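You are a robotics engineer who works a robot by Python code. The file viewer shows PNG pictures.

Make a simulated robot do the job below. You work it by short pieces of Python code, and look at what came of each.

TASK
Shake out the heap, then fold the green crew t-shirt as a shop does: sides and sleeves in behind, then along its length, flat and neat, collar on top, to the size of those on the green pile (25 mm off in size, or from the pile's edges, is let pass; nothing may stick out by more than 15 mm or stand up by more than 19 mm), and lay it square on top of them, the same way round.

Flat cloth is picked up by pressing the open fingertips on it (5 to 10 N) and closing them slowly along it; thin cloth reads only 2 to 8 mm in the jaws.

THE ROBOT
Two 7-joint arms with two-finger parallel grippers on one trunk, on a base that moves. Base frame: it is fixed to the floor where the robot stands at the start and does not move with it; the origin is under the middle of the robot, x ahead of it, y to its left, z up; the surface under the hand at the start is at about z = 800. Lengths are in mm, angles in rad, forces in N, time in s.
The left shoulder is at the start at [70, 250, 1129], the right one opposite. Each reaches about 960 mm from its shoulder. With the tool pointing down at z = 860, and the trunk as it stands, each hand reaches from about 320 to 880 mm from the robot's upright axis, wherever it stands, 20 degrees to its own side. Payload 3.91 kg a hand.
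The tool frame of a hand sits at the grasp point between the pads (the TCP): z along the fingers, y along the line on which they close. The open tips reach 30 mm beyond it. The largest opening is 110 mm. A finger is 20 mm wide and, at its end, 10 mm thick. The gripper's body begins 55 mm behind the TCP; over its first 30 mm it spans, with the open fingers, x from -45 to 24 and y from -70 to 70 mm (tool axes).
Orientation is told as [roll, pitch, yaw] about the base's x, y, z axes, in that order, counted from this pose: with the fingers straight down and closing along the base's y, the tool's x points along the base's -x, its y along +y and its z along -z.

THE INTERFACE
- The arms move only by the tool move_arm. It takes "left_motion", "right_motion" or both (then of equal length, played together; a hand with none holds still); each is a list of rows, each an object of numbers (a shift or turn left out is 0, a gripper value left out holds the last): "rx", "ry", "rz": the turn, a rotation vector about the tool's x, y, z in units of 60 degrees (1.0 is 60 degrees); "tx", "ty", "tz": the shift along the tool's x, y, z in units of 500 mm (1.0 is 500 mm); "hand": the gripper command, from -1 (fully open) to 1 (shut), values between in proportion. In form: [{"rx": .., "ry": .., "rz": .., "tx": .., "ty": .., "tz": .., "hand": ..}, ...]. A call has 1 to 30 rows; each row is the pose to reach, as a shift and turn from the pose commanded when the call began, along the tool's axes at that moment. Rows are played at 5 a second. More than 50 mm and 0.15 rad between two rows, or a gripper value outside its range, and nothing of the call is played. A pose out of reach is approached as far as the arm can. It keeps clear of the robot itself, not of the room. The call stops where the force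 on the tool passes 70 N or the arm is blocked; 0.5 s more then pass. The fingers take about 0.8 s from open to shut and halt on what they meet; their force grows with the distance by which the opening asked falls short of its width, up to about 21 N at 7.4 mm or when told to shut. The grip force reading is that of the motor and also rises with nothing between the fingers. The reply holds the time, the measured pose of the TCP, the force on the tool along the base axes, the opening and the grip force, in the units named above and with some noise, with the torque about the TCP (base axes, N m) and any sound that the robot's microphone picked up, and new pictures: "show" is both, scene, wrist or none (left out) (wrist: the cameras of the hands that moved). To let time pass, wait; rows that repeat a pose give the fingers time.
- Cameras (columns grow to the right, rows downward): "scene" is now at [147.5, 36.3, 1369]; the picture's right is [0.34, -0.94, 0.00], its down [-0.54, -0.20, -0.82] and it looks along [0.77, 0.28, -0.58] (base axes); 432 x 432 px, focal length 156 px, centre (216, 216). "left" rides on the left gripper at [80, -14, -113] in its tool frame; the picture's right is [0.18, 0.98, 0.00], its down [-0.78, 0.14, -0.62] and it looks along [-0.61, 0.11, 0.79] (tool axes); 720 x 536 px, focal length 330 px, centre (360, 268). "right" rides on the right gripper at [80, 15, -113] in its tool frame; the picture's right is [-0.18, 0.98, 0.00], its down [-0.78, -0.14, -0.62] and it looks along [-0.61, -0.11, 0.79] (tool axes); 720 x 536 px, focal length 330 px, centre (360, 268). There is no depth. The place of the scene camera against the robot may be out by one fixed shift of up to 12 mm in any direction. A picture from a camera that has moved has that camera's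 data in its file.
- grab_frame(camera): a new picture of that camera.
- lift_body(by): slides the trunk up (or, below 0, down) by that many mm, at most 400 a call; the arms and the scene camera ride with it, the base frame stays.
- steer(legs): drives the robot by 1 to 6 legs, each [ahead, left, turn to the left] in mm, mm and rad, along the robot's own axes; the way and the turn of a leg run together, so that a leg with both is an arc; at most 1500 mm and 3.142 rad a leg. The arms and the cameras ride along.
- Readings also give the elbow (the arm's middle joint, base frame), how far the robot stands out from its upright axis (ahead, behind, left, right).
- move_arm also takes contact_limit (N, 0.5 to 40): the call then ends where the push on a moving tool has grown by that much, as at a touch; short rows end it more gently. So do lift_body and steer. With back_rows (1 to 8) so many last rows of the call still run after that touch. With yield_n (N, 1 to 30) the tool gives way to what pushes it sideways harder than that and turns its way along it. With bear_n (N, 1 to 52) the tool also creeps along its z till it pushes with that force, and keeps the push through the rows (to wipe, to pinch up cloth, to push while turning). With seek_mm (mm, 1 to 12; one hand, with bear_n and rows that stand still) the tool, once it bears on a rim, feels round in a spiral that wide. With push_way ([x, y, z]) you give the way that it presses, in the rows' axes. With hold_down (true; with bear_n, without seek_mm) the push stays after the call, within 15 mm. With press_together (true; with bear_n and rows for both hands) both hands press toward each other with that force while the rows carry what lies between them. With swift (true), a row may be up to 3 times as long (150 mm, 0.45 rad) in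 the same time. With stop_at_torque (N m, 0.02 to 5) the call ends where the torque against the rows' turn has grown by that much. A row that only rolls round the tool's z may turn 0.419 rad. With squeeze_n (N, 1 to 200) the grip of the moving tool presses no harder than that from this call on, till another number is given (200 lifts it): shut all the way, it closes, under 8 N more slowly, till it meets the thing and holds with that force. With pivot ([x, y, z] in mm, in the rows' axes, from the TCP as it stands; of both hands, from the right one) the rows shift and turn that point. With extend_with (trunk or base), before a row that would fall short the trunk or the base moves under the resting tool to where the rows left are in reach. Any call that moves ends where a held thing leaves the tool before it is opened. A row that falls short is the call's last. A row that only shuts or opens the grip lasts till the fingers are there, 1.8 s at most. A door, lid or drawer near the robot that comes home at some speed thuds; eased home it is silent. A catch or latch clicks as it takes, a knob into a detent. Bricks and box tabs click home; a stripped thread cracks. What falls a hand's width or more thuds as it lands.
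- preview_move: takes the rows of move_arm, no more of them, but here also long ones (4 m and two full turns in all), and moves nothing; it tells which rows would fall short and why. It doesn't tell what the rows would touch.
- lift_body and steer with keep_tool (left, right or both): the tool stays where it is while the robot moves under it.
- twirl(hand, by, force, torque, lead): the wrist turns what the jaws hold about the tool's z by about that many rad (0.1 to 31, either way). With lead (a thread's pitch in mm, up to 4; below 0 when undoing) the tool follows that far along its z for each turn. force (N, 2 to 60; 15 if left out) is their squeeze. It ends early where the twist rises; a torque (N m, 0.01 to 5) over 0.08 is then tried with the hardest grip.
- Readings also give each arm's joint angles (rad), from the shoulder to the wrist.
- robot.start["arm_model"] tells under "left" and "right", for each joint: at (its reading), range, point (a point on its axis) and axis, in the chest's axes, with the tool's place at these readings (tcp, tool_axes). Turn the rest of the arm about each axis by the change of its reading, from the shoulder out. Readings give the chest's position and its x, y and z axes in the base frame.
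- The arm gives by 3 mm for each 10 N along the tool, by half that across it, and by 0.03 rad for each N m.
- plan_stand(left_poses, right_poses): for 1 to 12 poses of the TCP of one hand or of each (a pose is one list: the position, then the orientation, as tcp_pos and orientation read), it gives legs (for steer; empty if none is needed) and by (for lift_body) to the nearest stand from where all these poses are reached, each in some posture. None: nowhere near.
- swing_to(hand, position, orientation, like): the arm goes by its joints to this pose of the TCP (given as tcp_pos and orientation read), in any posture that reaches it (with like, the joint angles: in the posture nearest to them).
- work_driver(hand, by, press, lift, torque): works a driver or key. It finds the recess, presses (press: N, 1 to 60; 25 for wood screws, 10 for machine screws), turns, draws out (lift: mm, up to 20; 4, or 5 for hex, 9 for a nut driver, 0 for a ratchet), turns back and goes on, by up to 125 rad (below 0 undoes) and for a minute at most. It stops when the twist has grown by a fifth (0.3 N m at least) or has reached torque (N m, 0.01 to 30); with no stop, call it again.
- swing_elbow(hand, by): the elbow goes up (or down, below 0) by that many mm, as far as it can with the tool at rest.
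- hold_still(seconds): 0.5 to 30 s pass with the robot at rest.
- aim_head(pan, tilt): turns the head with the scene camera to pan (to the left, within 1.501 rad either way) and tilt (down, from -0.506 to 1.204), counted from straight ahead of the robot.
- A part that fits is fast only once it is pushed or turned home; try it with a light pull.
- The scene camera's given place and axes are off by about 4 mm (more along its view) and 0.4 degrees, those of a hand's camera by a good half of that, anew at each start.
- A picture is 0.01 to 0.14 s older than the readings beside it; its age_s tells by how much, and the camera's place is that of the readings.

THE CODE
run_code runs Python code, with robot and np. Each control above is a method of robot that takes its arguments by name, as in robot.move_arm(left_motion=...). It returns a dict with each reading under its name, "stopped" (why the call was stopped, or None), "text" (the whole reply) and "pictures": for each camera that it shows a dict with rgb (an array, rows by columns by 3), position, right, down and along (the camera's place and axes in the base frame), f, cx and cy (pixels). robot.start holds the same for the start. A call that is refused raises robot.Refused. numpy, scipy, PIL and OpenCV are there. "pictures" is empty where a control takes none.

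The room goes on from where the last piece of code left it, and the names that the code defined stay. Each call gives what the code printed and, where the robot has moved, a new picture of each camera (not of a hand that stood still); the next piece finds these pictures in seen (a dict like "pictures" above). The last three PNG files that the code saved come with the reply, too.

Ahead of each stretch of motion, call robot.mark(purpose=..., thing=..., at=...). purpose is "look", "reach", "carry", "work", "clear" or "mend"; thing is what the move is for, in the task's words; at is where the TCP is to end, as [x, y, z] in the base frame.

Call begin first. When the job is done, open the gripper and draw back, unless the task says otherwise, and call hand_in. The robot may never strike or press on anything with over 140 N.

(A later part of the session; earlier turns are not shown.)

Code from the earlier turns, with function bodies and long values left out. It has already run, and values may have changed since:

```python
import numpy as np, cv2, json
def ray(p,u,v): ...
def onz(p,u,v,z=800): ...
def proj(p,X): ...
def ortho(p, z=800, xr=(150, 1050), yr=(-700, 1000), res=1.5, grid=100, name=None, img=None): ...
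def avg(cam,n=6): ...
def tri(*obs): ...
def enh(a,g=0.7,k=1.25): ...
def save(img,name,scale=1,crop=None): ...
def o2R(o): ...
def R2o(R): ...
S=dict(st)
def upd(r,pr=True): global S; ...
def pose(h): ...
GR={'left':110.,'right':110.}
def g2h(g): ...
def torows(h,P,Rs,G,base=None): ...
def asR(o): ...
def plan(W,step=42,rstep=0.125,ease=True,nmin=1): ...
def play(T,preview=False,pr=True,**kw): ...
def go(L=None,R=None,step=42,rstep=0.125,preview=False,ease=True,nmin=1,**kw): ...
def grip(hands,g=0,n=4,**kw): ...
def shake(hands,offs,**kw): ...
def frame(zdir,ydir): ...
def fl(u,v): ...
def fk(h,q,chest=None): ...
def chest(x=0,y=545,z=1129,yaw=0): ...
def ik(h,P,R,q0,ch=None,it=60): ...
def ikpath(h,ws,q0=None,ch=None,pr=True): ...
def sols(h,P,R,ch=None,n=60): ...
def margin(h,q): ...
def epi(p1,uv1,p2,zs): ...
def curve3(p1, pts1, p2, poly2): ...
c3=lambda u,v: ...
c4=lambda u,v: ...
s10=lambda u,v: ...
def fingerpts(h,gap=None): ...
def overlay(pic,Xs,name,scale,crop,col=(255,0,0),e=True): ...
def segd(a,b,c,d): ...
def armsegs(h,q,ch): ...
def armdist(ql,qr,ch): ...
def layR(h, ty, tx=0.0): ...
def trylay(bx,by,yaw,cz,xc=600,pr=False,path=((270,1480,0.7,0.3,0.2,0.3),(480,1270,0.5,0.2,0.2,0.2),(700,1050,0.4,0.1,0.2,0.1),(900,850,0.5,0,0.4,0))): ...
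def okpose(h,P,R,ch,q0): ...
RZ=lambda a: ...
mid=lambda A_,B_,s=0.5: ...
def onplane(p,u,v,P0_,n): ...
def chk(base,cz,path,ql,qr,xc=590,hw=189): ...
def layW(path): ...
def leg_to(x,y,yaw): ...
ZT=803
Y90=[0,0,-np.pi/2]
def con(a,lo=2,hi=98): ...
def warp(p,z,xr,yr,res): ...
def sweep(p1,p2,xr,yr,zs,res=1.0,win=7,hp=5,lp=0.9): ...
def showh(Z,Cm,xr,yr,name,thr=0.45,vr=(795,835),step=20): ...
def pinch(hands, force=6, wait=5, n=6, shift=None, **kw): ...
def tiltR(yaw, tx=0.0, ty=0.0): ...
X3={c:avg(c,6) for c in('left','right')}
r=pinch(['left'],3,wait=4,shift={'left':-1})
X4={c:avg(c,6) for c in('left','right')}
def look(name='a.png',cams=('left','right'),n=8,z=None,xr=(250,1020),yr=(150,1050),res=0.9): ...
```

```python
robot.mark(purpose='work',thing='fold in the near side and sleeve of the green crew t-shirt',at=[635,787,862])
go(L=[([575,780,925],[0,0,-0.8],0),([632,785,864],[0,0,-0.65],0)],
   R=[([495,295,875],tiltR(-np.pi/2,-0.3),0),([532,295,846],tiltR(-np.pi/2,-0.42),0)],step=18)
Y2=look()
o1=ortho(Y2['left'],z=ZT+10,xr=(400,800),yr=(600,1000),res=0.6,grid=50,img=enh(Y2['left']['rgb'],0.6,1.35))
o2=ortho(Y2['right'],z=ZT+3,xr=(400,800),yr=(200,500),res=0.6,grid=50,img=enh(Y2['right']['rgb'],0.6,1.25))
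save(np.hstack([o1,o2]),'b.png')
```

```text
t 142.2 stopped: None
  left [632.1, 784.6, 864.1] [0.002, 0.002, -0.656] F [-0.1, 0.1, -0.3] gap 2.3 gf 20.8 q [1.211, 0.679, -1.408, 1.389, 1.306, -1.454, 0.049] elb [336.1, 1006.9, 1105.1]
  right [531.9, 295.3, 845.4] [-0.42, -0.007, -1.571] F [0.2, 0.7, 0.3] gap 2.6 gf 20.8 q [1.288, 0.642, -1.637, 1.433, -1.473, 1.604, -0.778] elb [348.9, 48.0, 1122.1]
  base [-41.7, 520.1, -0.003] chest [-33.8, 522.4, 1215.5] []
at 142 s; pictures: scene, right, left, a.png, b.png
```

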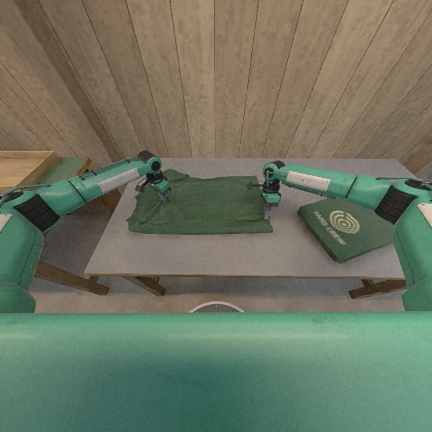

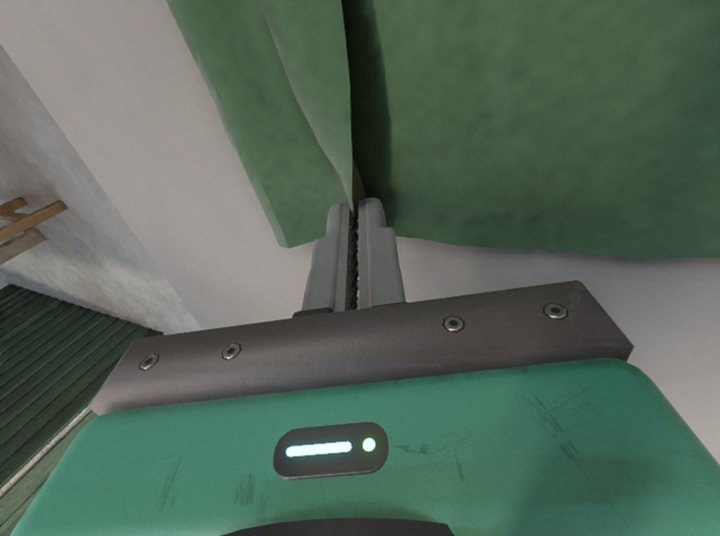

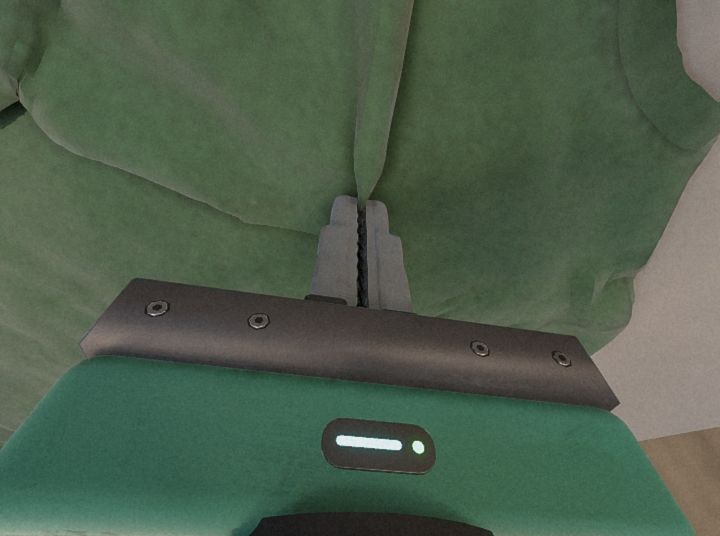

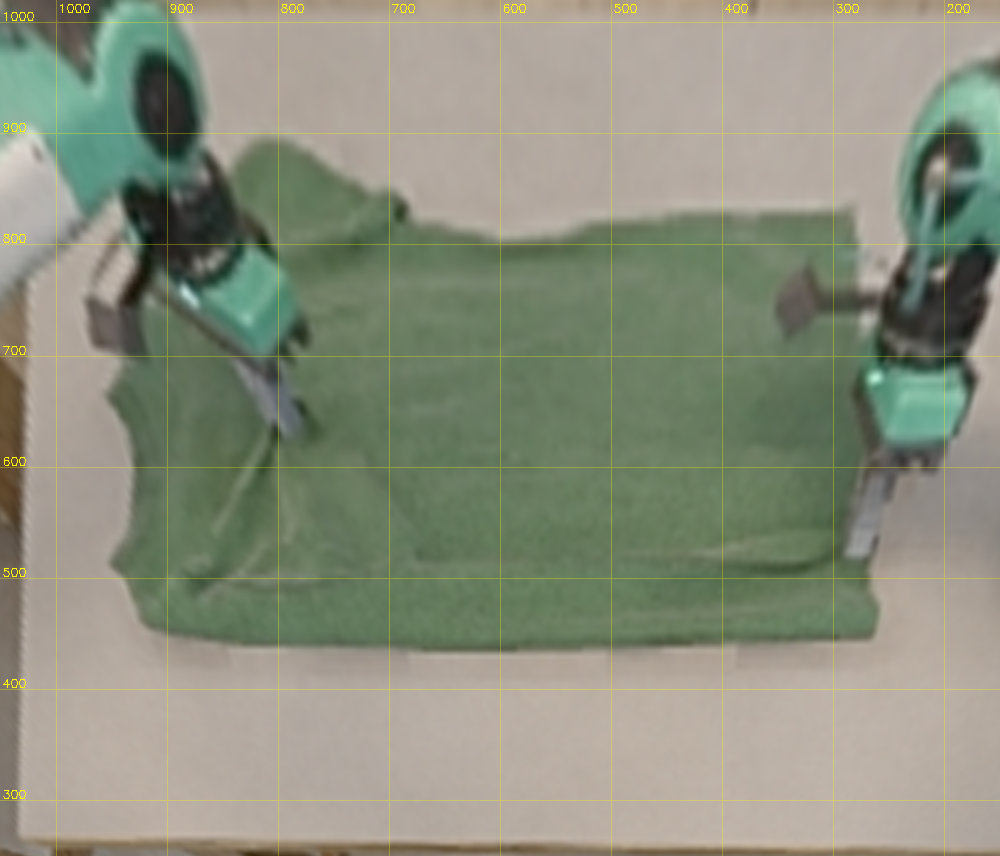

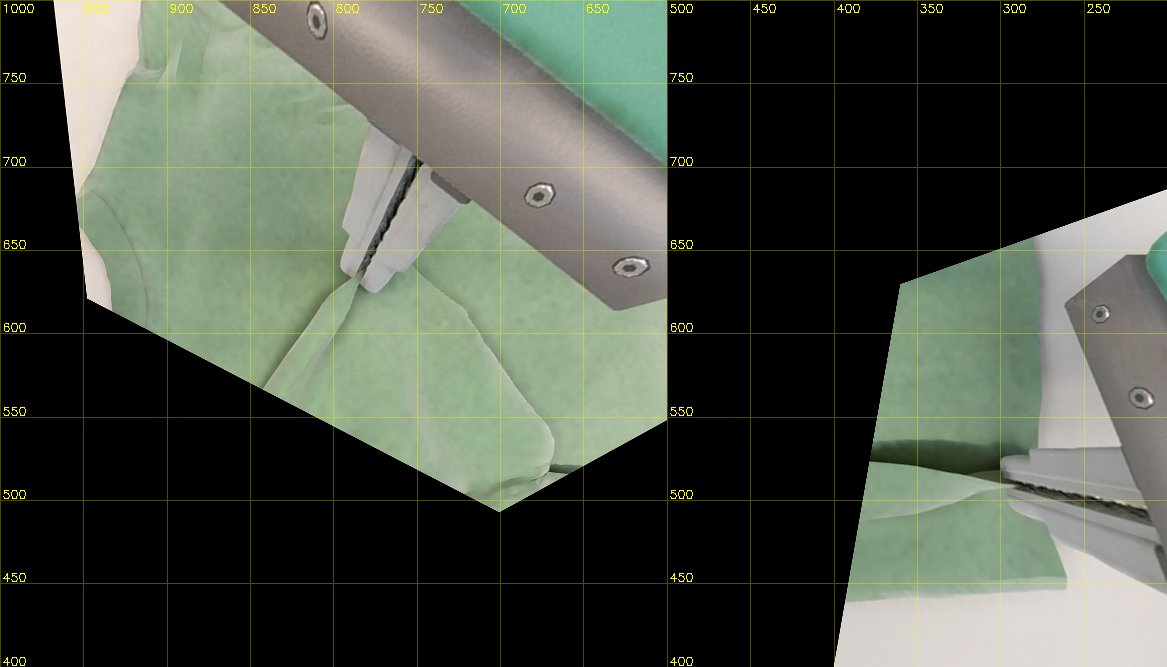

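```python
robot.mark(purpose='work',thing='fold in the near side and sleeve of the green crew t-shirt',at=[657,812,854])
go(L=[([657,812,854],[0,0,-0.5],0)],R=[([546,297,843],tiltR(-np.pi/2,-0.45),0)],step=10)
Y3=look(xr=(350,950),yr=(200,1000),res=0.7)
```

```text
t 143.8 stopped: None
  left [657.2, 811.9, 853.2] [-0.002, 0.002, -0.499] F [-0.1, -0.3, 0.1] gap 2.3 gf 21.4 q [1.215, 0.661, -1.408, 1.262, 1.321, -1.426, 0.098] elb [340.0, 1002.1, 1104.1]
  right [546.0, 296.6, 843.4] [-0.454, 0.002, -1.571] F [-0.1, 0.5, -0.1] gap 2.6 gf 21.7 q [1.285, 0.602, -1.632, 1.347, -1.445, 1.632, -0.829] elb [357.0, 61.0, 1117.9]
  base [-41.7, 520.1, -0.003] chest [-33.7, 522.4, 1215.2] []
at 144 s; pictures: scene, right, left, a.png
```

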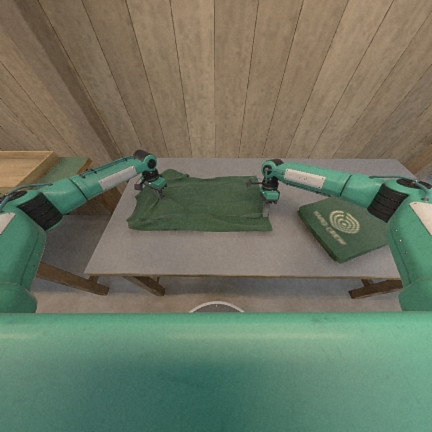

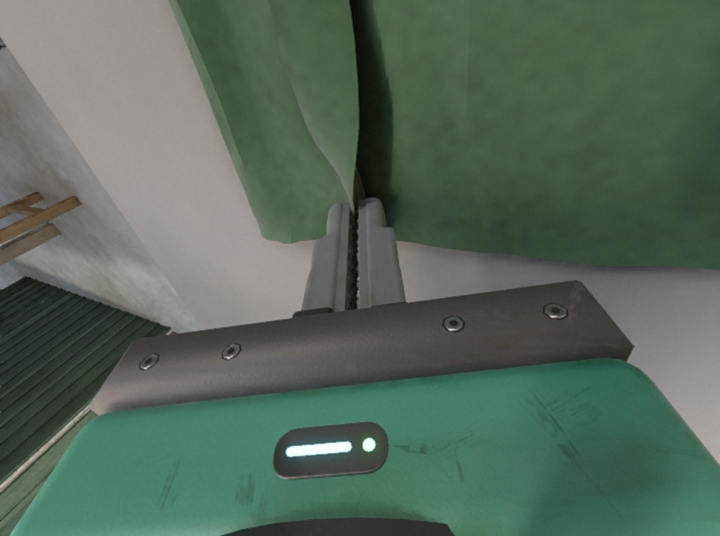

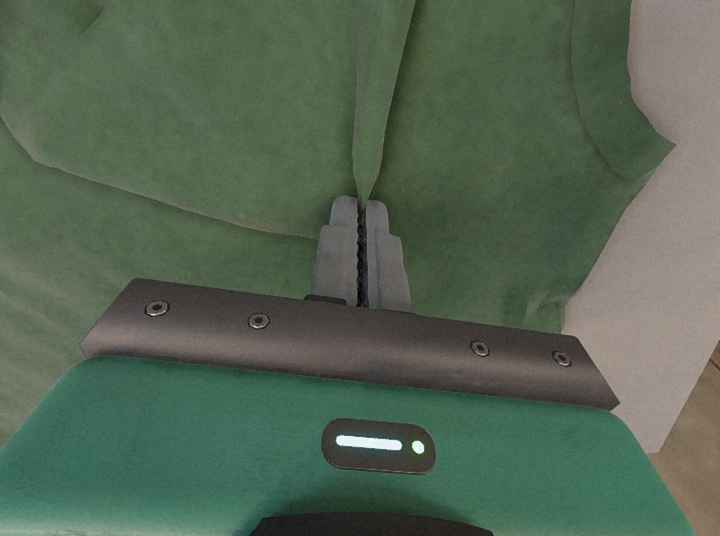

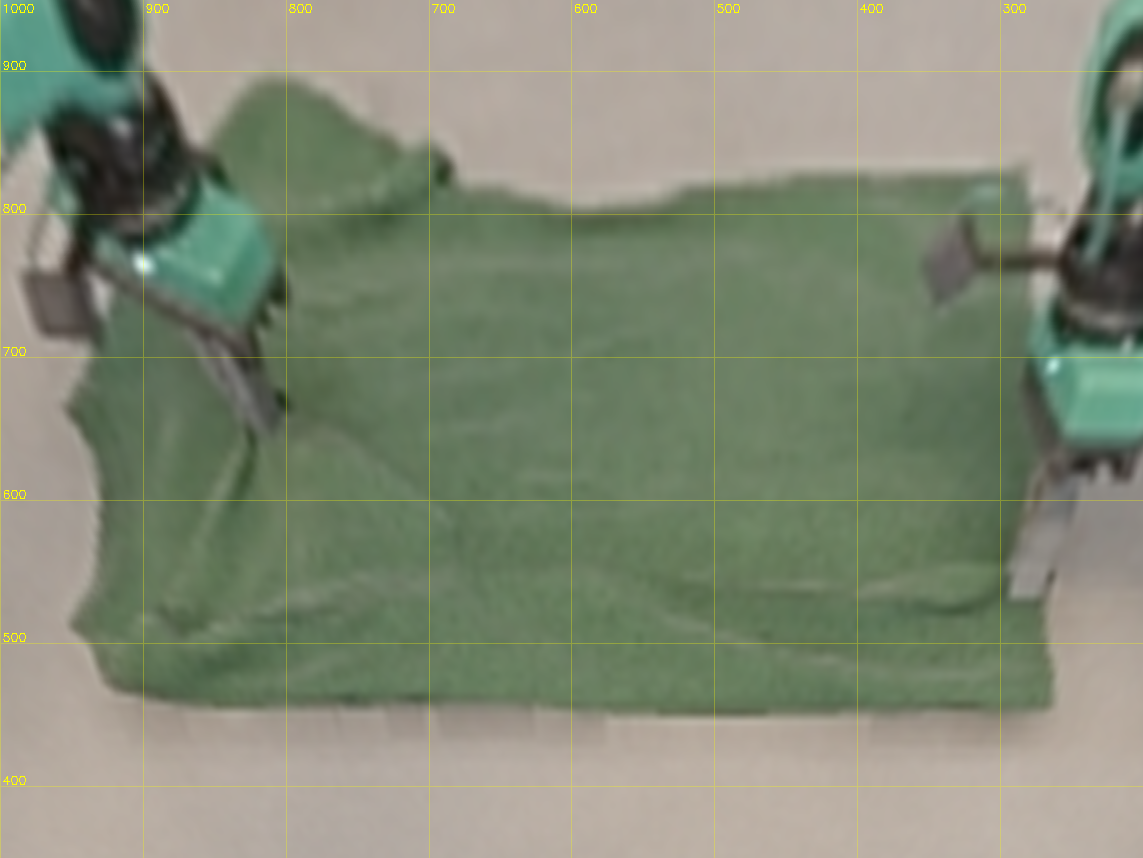

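```python
robot.mark(purpose='clear',thing='near side of the green crew t-shirt',at=[700,800,990])
go(L=[([657,812,847],[0,0,-0.5],24)],R=[([547,297,842],tiltR(-np.pi/2,-0.45),24)],step=3,nmin=3)
go(L=[([662,810,890],[0,0,-0.55],28),([705,790,1000],Y90,50)],R=[([572,297,880],tiltR(-np.pi/2,-0.4),28),([680,330,965],Y90,44)],step=35)
Y4=look(xr=(350,950),yr=(200,1000),res=0.7)
```

```text
t 145.2 stopped: None
  left [657.4, 812.4, 847.0] [0.0, -0.004, -0.501] F [0.3, -0.2, -0.2] gap 24.4 gf 0.0 q [1.206, 0.661, -1.41, 1.258, 1.314, -1.412, 0.096] elb [339.0, 1001.1, 1101.1]
  right [547.0, 297.1, 841.4] [-0.456, 0.0, -1.571] F [0.0, 0.3, -0.3] gap 23.7 gf 0.1 q [1.283, 0.599, -1.632, 1.339, -1.445, 1.632, -0.833] elb [356.9, 63.0, 1117.1]
  base [-41.7, 520.1, -0.003] chest [-33.5, 522.4, 1215.2] []
t 148.0 stopped: None
  left [704.6, 790.5, 999.7] [-0.002, 0.0, -1.567] F [0.5, -0.3, -0.1] gap 49.4 gf 0.1 q [1.447, 0.572, -1.398, 1.148, 1.431, -1.621, -1.002] elb [376.1, 972.1, 1177.0]
  right [679.8, 330.1, 965.8] [0.005, 0.002, -1.571] F [-0.5, -0.3, 0.1] gap 43.7 gf 0.0 q [1.477, 0.508, -1.56, 1.251, -1.644, 1.503, -0.827] elb [388.0, 93.8, 1182.8]
  base [-41.7, 520.1, -0.003] chest [-33.2, 522.5, 1215.9] []
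at 148 s; pictures: scene, right, left, a.png
```

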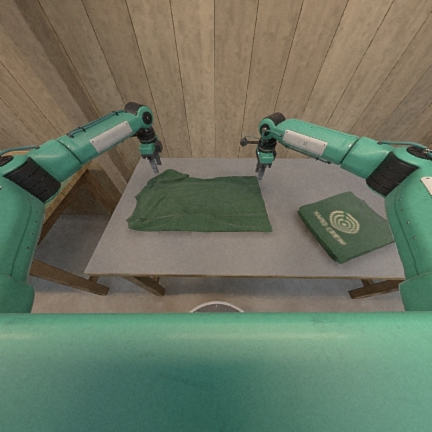

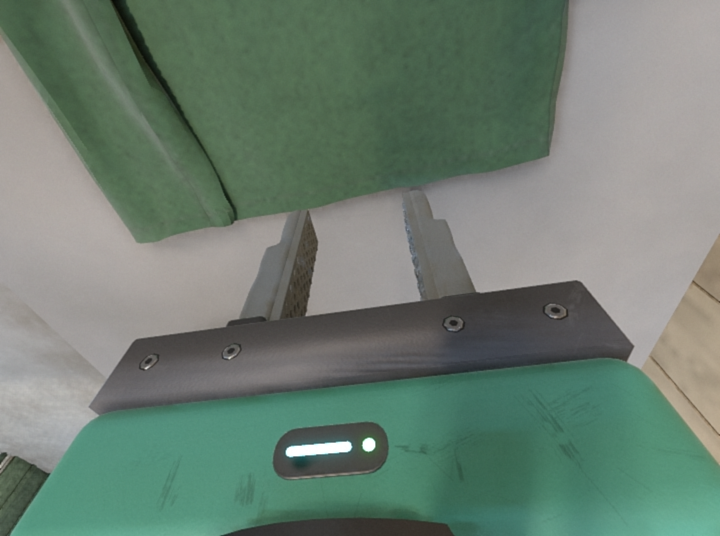

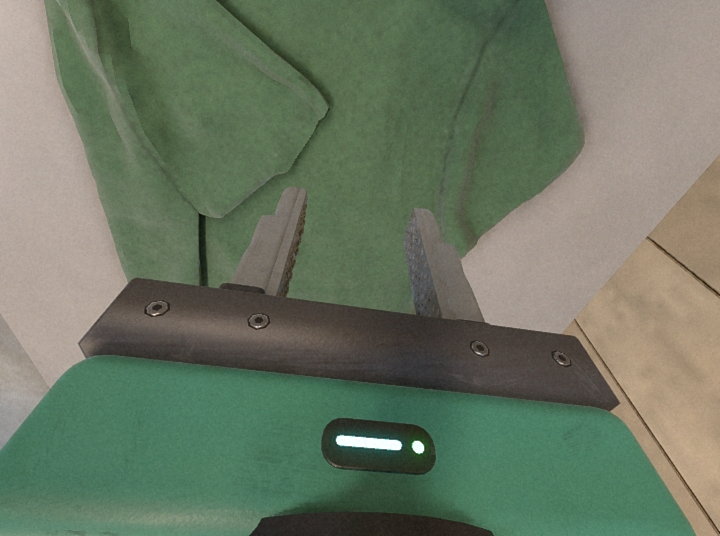

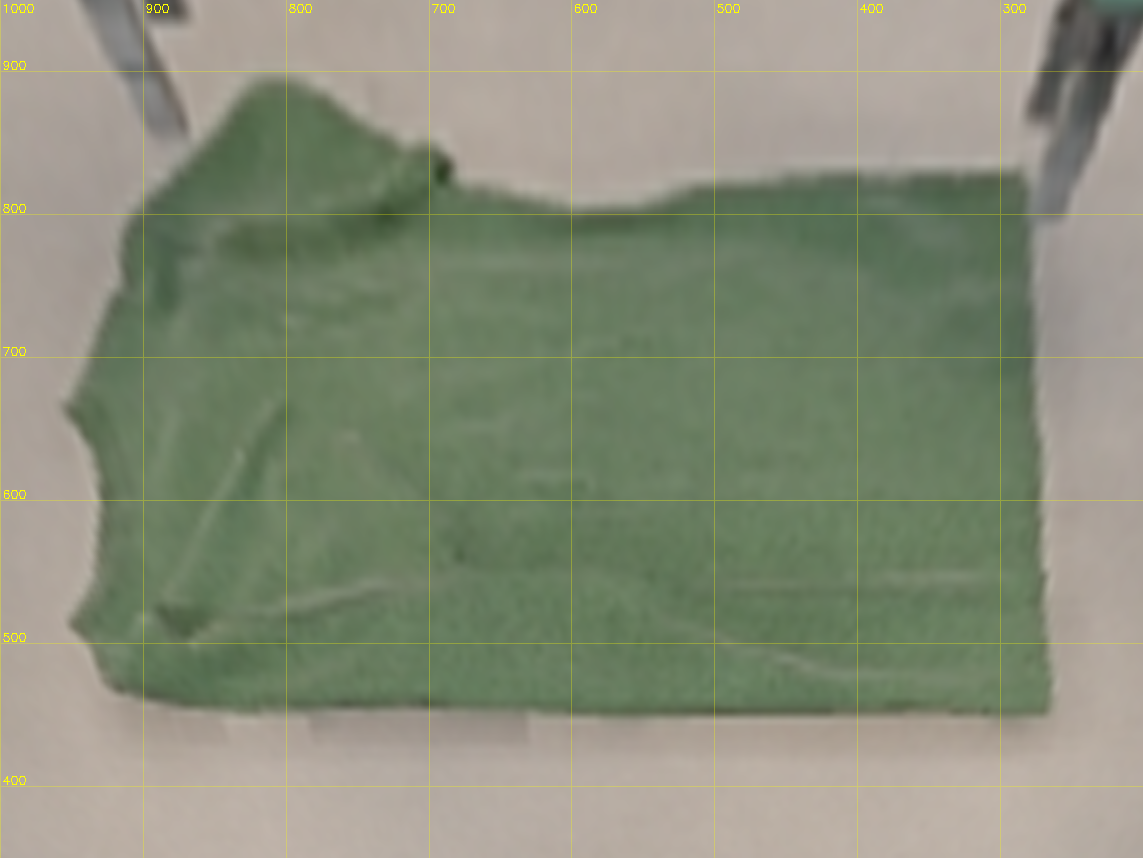

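```python
Y4.update({c:avg(c,20) for c in('left','right')})
robot.mark(purpose='reach',thing='far sleeve and hem corner of the green crew t-shirt',at=[840,790,1000])
upd(robot.steer(legs=[leg_to(93,535,0.0)]))
Y5={c:avg(c,20) for c in('left','right','scene')}
ortho(Y5['left'],z=ZT+8,xr=(700,980),yr=(560,920),res=0.35,grid=50,img=con(Y5['left']['rgb']),name='a.png');
xr=(430,950); yr=(600,900)
Z,Cm=sweep(Y4['left'],Y5['left'],xr,yr,np.arange(795,850,0.75),win=5); showh(Z,Cm,xr,yr,'b.png',vr=(798,840),thr=0.5)
xr=(430,880); yr=(230,430)
Z,Cm=sweep(Y4['right'],Y5['right'],xr,yr,np.arange(790,840,0.75),win=5); showh(Z,Cm,xr,yr,'c.png',vr=(792,834),thr=0.5)
```

```text
t 150.1 stopped: None
  left [840.9, 805.8, 1000.6] [-0.002, 0.0, -1.567] F [0.3, -0.1, 0.0] gap 49.4 gf 0.0 q [1.449, 0.572, -1.398, 1.148, 1.431, -1.621, -1.002] elb [512.7, 987.0, 1177.1]
  right [816.0, 345.3, 966.3] [0.005, 0.002, -1.571] F [-0.1, 0.0, 0.4] gap 43.7 gf 0.1 q [1.477, 0.51, -1.56, 1.253, -1.642, 1.503, -0.827] elb [524.1, 109.1, 1183.0]
  base [100.0, 537.3, 0.002] chest [103.2, 537.5, 1215.9] []
at 150 s; pictures: scene, right, left, a.png, b.png, c.png
```

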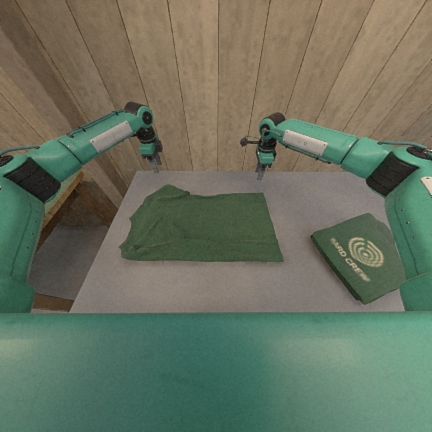

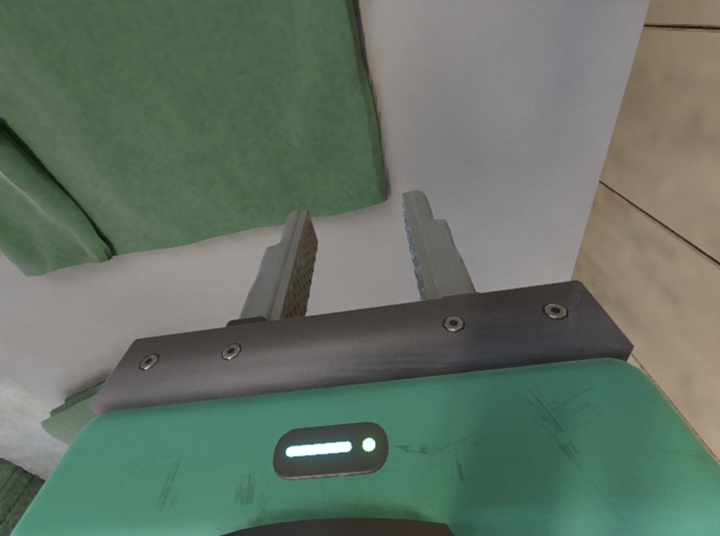

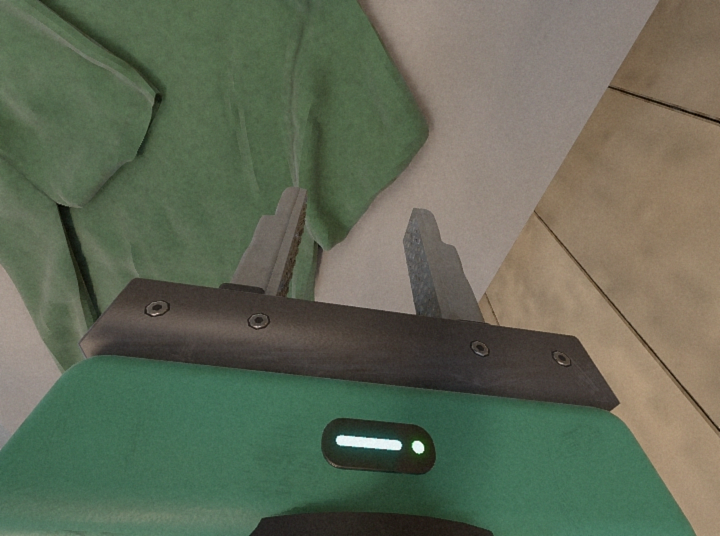

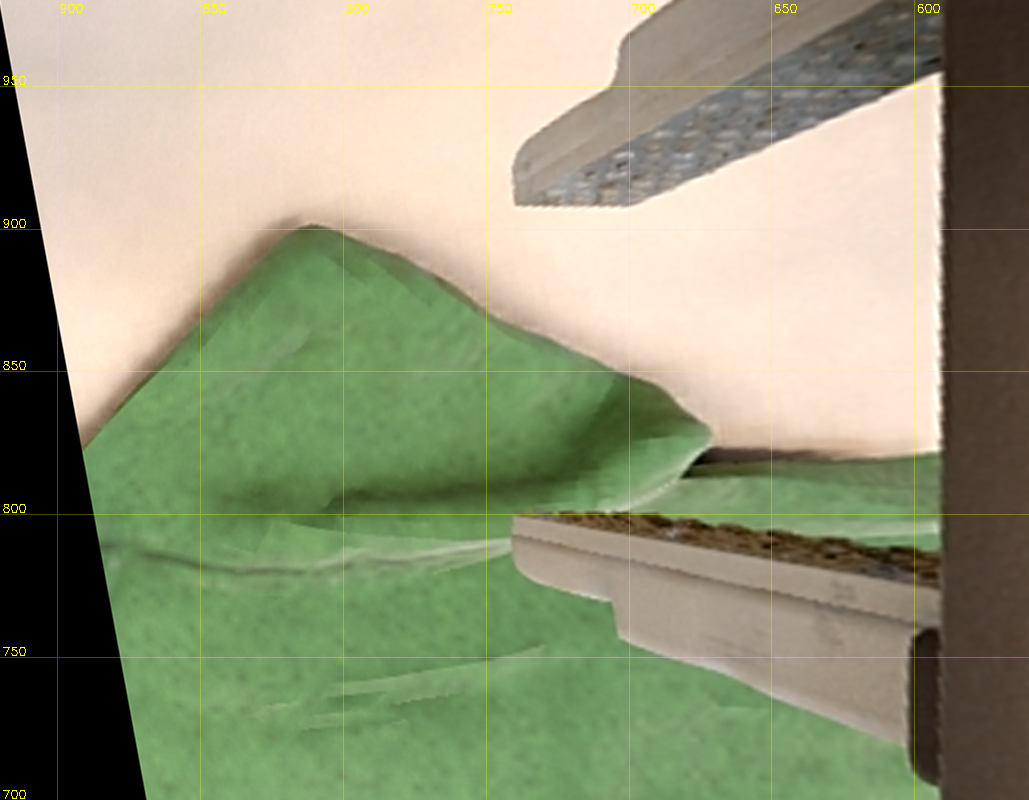

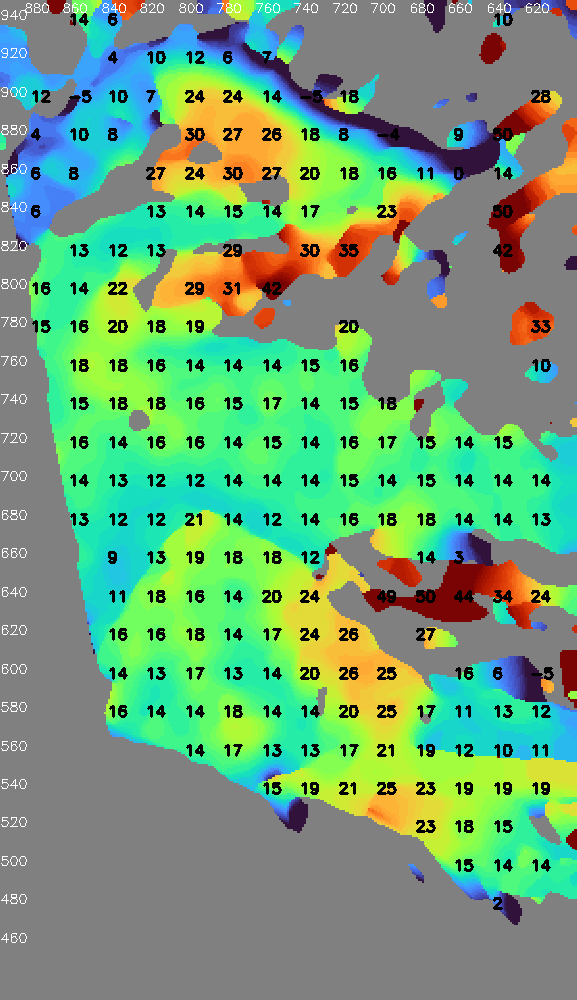

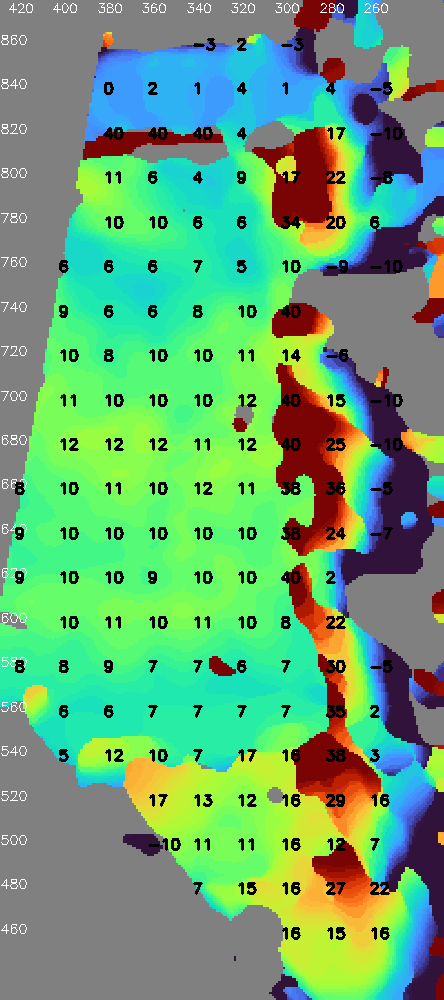

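```python
o1=ortho(Y5['right'],z=ZT+1,xr=(420,880),yr=(240,440),res=0.5,grid=20,img=enh(Y5['right']['rgb']))
o2=ortho(Y4['right'],z=ZT+1,xr=(420,880),yr=(240,440),res=0.5,grid=20,img=enh(Y4['right']['rgb']))
save(np.hstack([o1,o2]),'a.png')
ortho(Y5['scene'],z=ZT+4,xr=(350,950),yr=(200,1000),res=0.7,img=enh(Y5['scene']['rgb']),name='b.png');
ortho(Y4['left'],z=ZT+8,xr=(420,930),yr=(580,920),res=0.5,grid=50,img=con(Y4['left']['rgb']),name='c.png');
go(L=[([884,794,845],[0,0,-2.0],44)],R=[([822,305,840],Y90,38)],preview=True);
```

```text
6 rows; every row is in reach
at 150 s; pictures: scene, a.png, b.png, c.png
```

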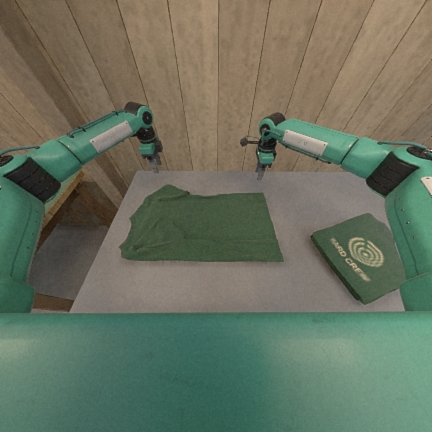

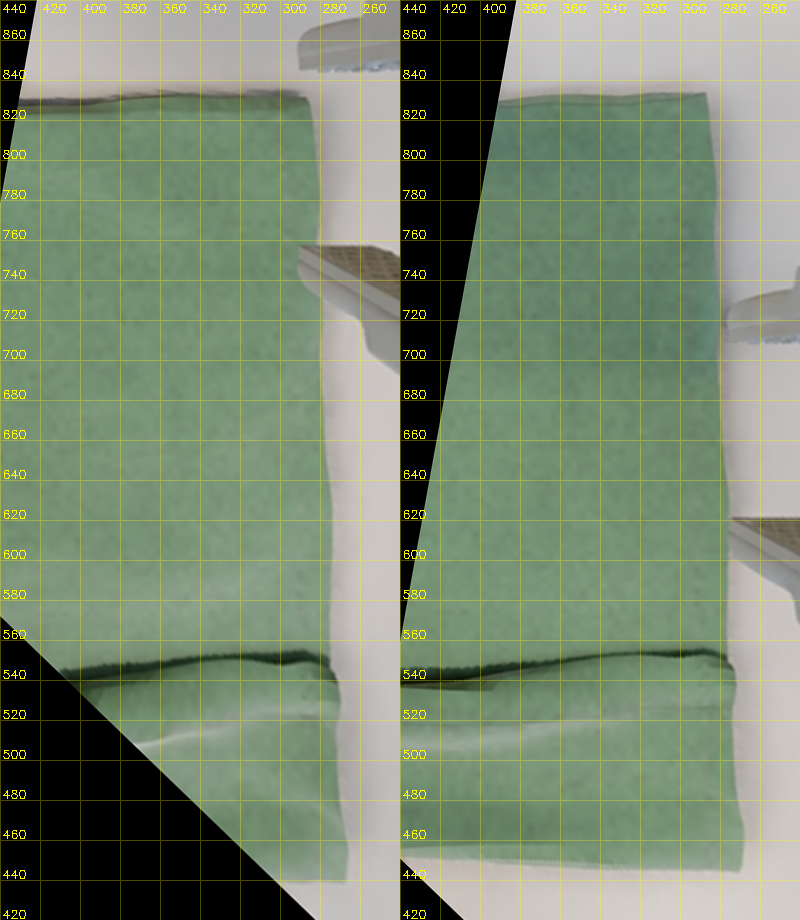

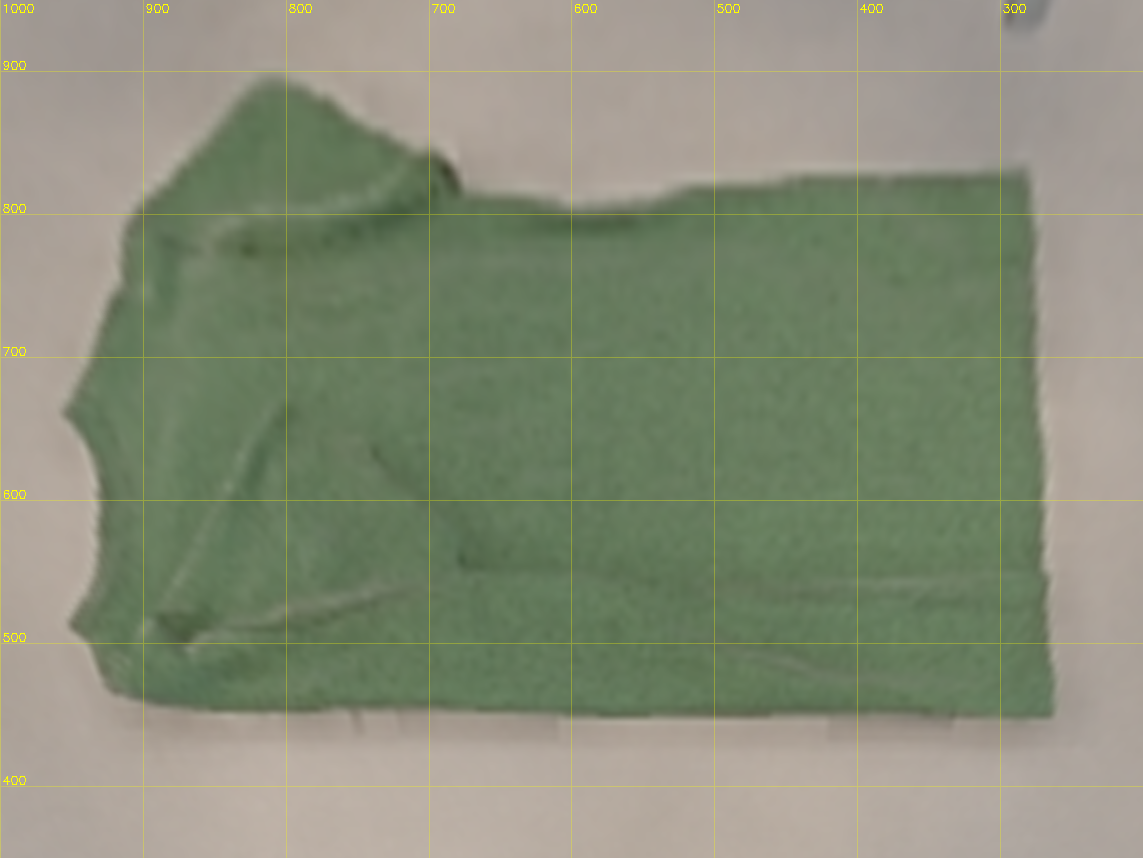

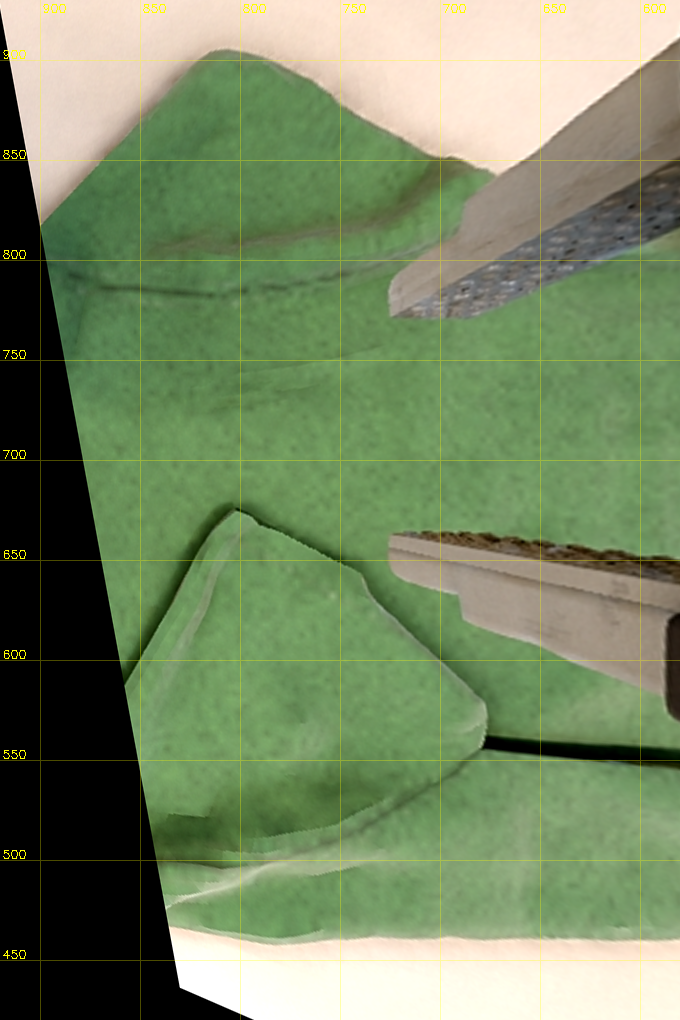

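```python
robot.mark(purpose='reach',thing='far sleeve and hem corner of the green crew t-shirt',at=[883,796,838])
go(L=[([883,796,880],[0,0,-1.98],46),([883,796,846],[0,0,-1.98],46)],R=[([820,309,872],Y90,38),([820,309,839],Y90,38)],step=32)
Z1={c:avg(c,6) for c in('left','right')}
save(con(Z1['left']['rgb'][0:320,180:540]),'a.png',2.5)
save(enh(Z1['right']['rgb'][0:320,180:540]),'b.png',2.5)
```

```text
t 152.7 stopped: None
  left [883.3, 795.9, 845.8] [0.0, 0.0, -1.977] F [0.1, -0.5, 0.2] gap 46.3 gf 0.0 q [1.286, 0.368, -1.454, 0.744, 1.379, -1.381, -1.599] elb [532.8, 912.1, 1112.0]
  right [820.1, 308.8, 838.9] [0.0, 0.002, -1.571] F [-0.3, 0.2, 0.4] gap 37.7 gf 0.1 q [1.311, 0.504, -1.602, 1.121, -1.712, 1.326, -0.935] elb [514.0, 110.9, 1123.0]
  base [99.9, 537.3, 0.002] chest [103.4, 537.1, 1215.9] []
at 153 s; pictures: scene, right, left, a.png, b.png
```

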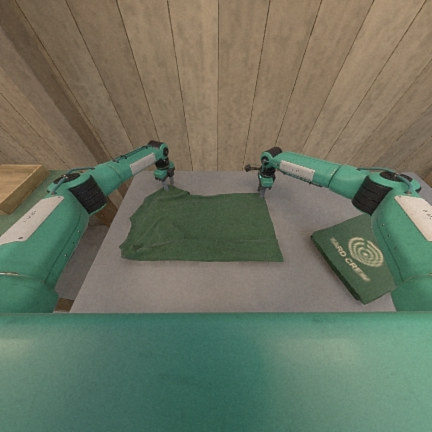

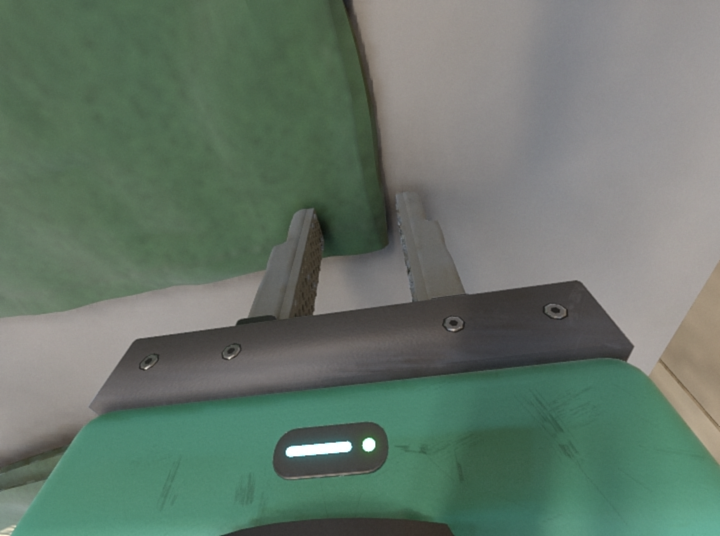

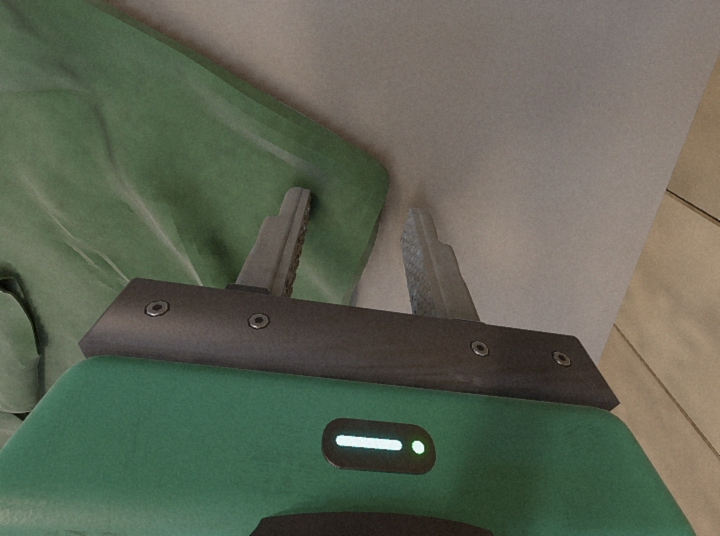

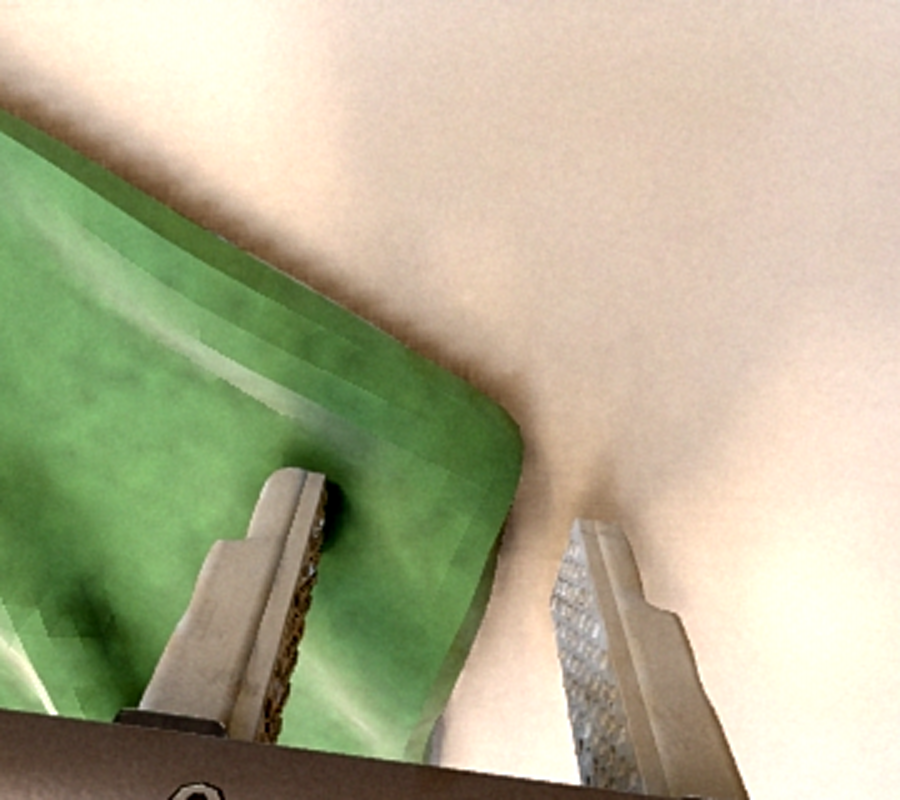

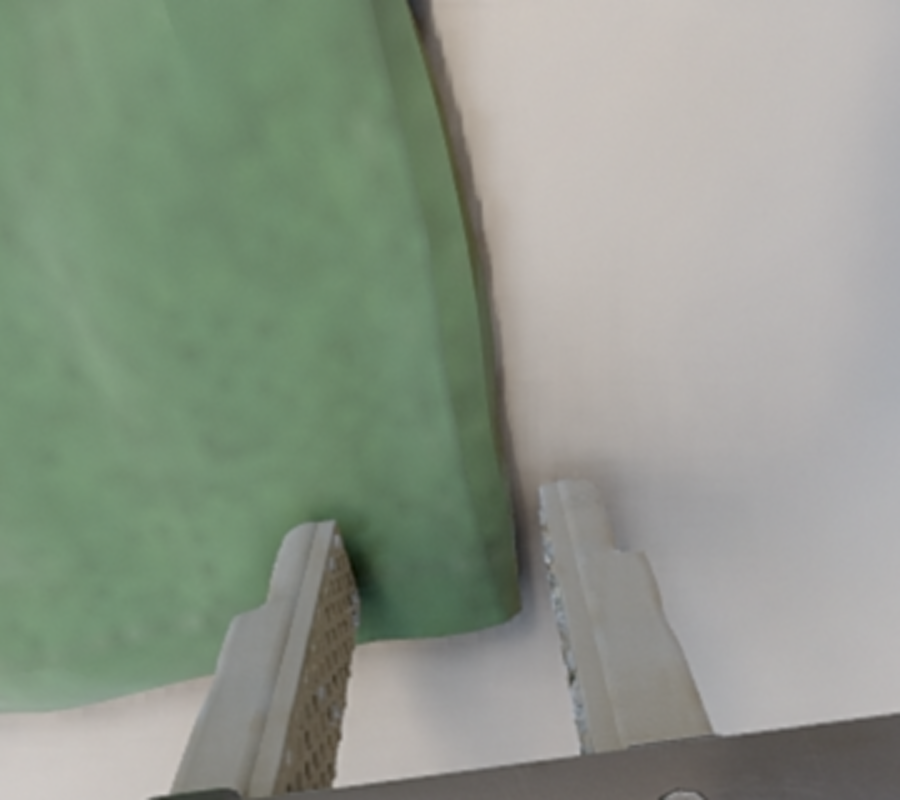

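```python
r=pinch(['left','right'],5,wait=4,n=7)
if min(S['left_finger_gap'],S['right_finger_gap'])>1.2:
    robot.mark(purpose='work',thing='fold in the far side and sleeve of the green crew t-shirt',at=[735,812,975])
    go(L=[([865,802,900],[0,0,-1.9],0),([740,812,972],tiltR(-1.65,0.1),0)],
       R=[([812,308,858],Y90,0),([745,306,892],tiltR(-np.pi/2,0.12),0)],step=20)
    Z2=look(xr=(350,950),yr=(200,1000),res=0.7)
```

```text
t 160.6 stopped: None
  left [883.0, 795.8, 839.2] [0.0, 0.002, -1.979] F [1.0, 0.5, 6.0] gap 7.3 gf 3.8 q [1.276, 0.356, -1.447, 0.723, 1.368, -1.374, -1.611] elb [534.1, 908.0, 1108.1]
  right [820.5, 309.5, 829.7] [-0.002, 0.005, -1.567] F [-1.1, 0.6, 4.4] gap 4.7 gf 2.9 q [1.299, 0.492, -1.604, 1.096, -1.712, 1.314, -0.951] elb [514.9, 116.1, 1118.1]
  base [99.9, 537.3, 0.002] chest [102.1, 537.3, 1215.9] []
t 163.5 stopped: None
  left [739.9, 812.5, 968.9] [0.097, 0.007, -1.649] F [0.2, -0.2, -0.2] gap 3.4 gf 21.0 q [1.332, 0.824, -1.372, 1.653, 1.337, -1.534, -0.84] elb [447.1, 1066.8, 1152.0]
  right [744.3, 306.1, 889.0] [0.122, -0.005, -1.574] F [-0.6, 0.1, 0.6] gap 2.6 gf 20.8 q [1.358, 0.724, -1.611, 1.597, -1.843, 1.321, -0.654] elb [472.1, 36.9, 1149.1]
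  base [99.9, 537.3, 0.002] chest [102.6, 537.5, 1215.4] []
at 164 s; pictures: scene, right, left, a.png
```

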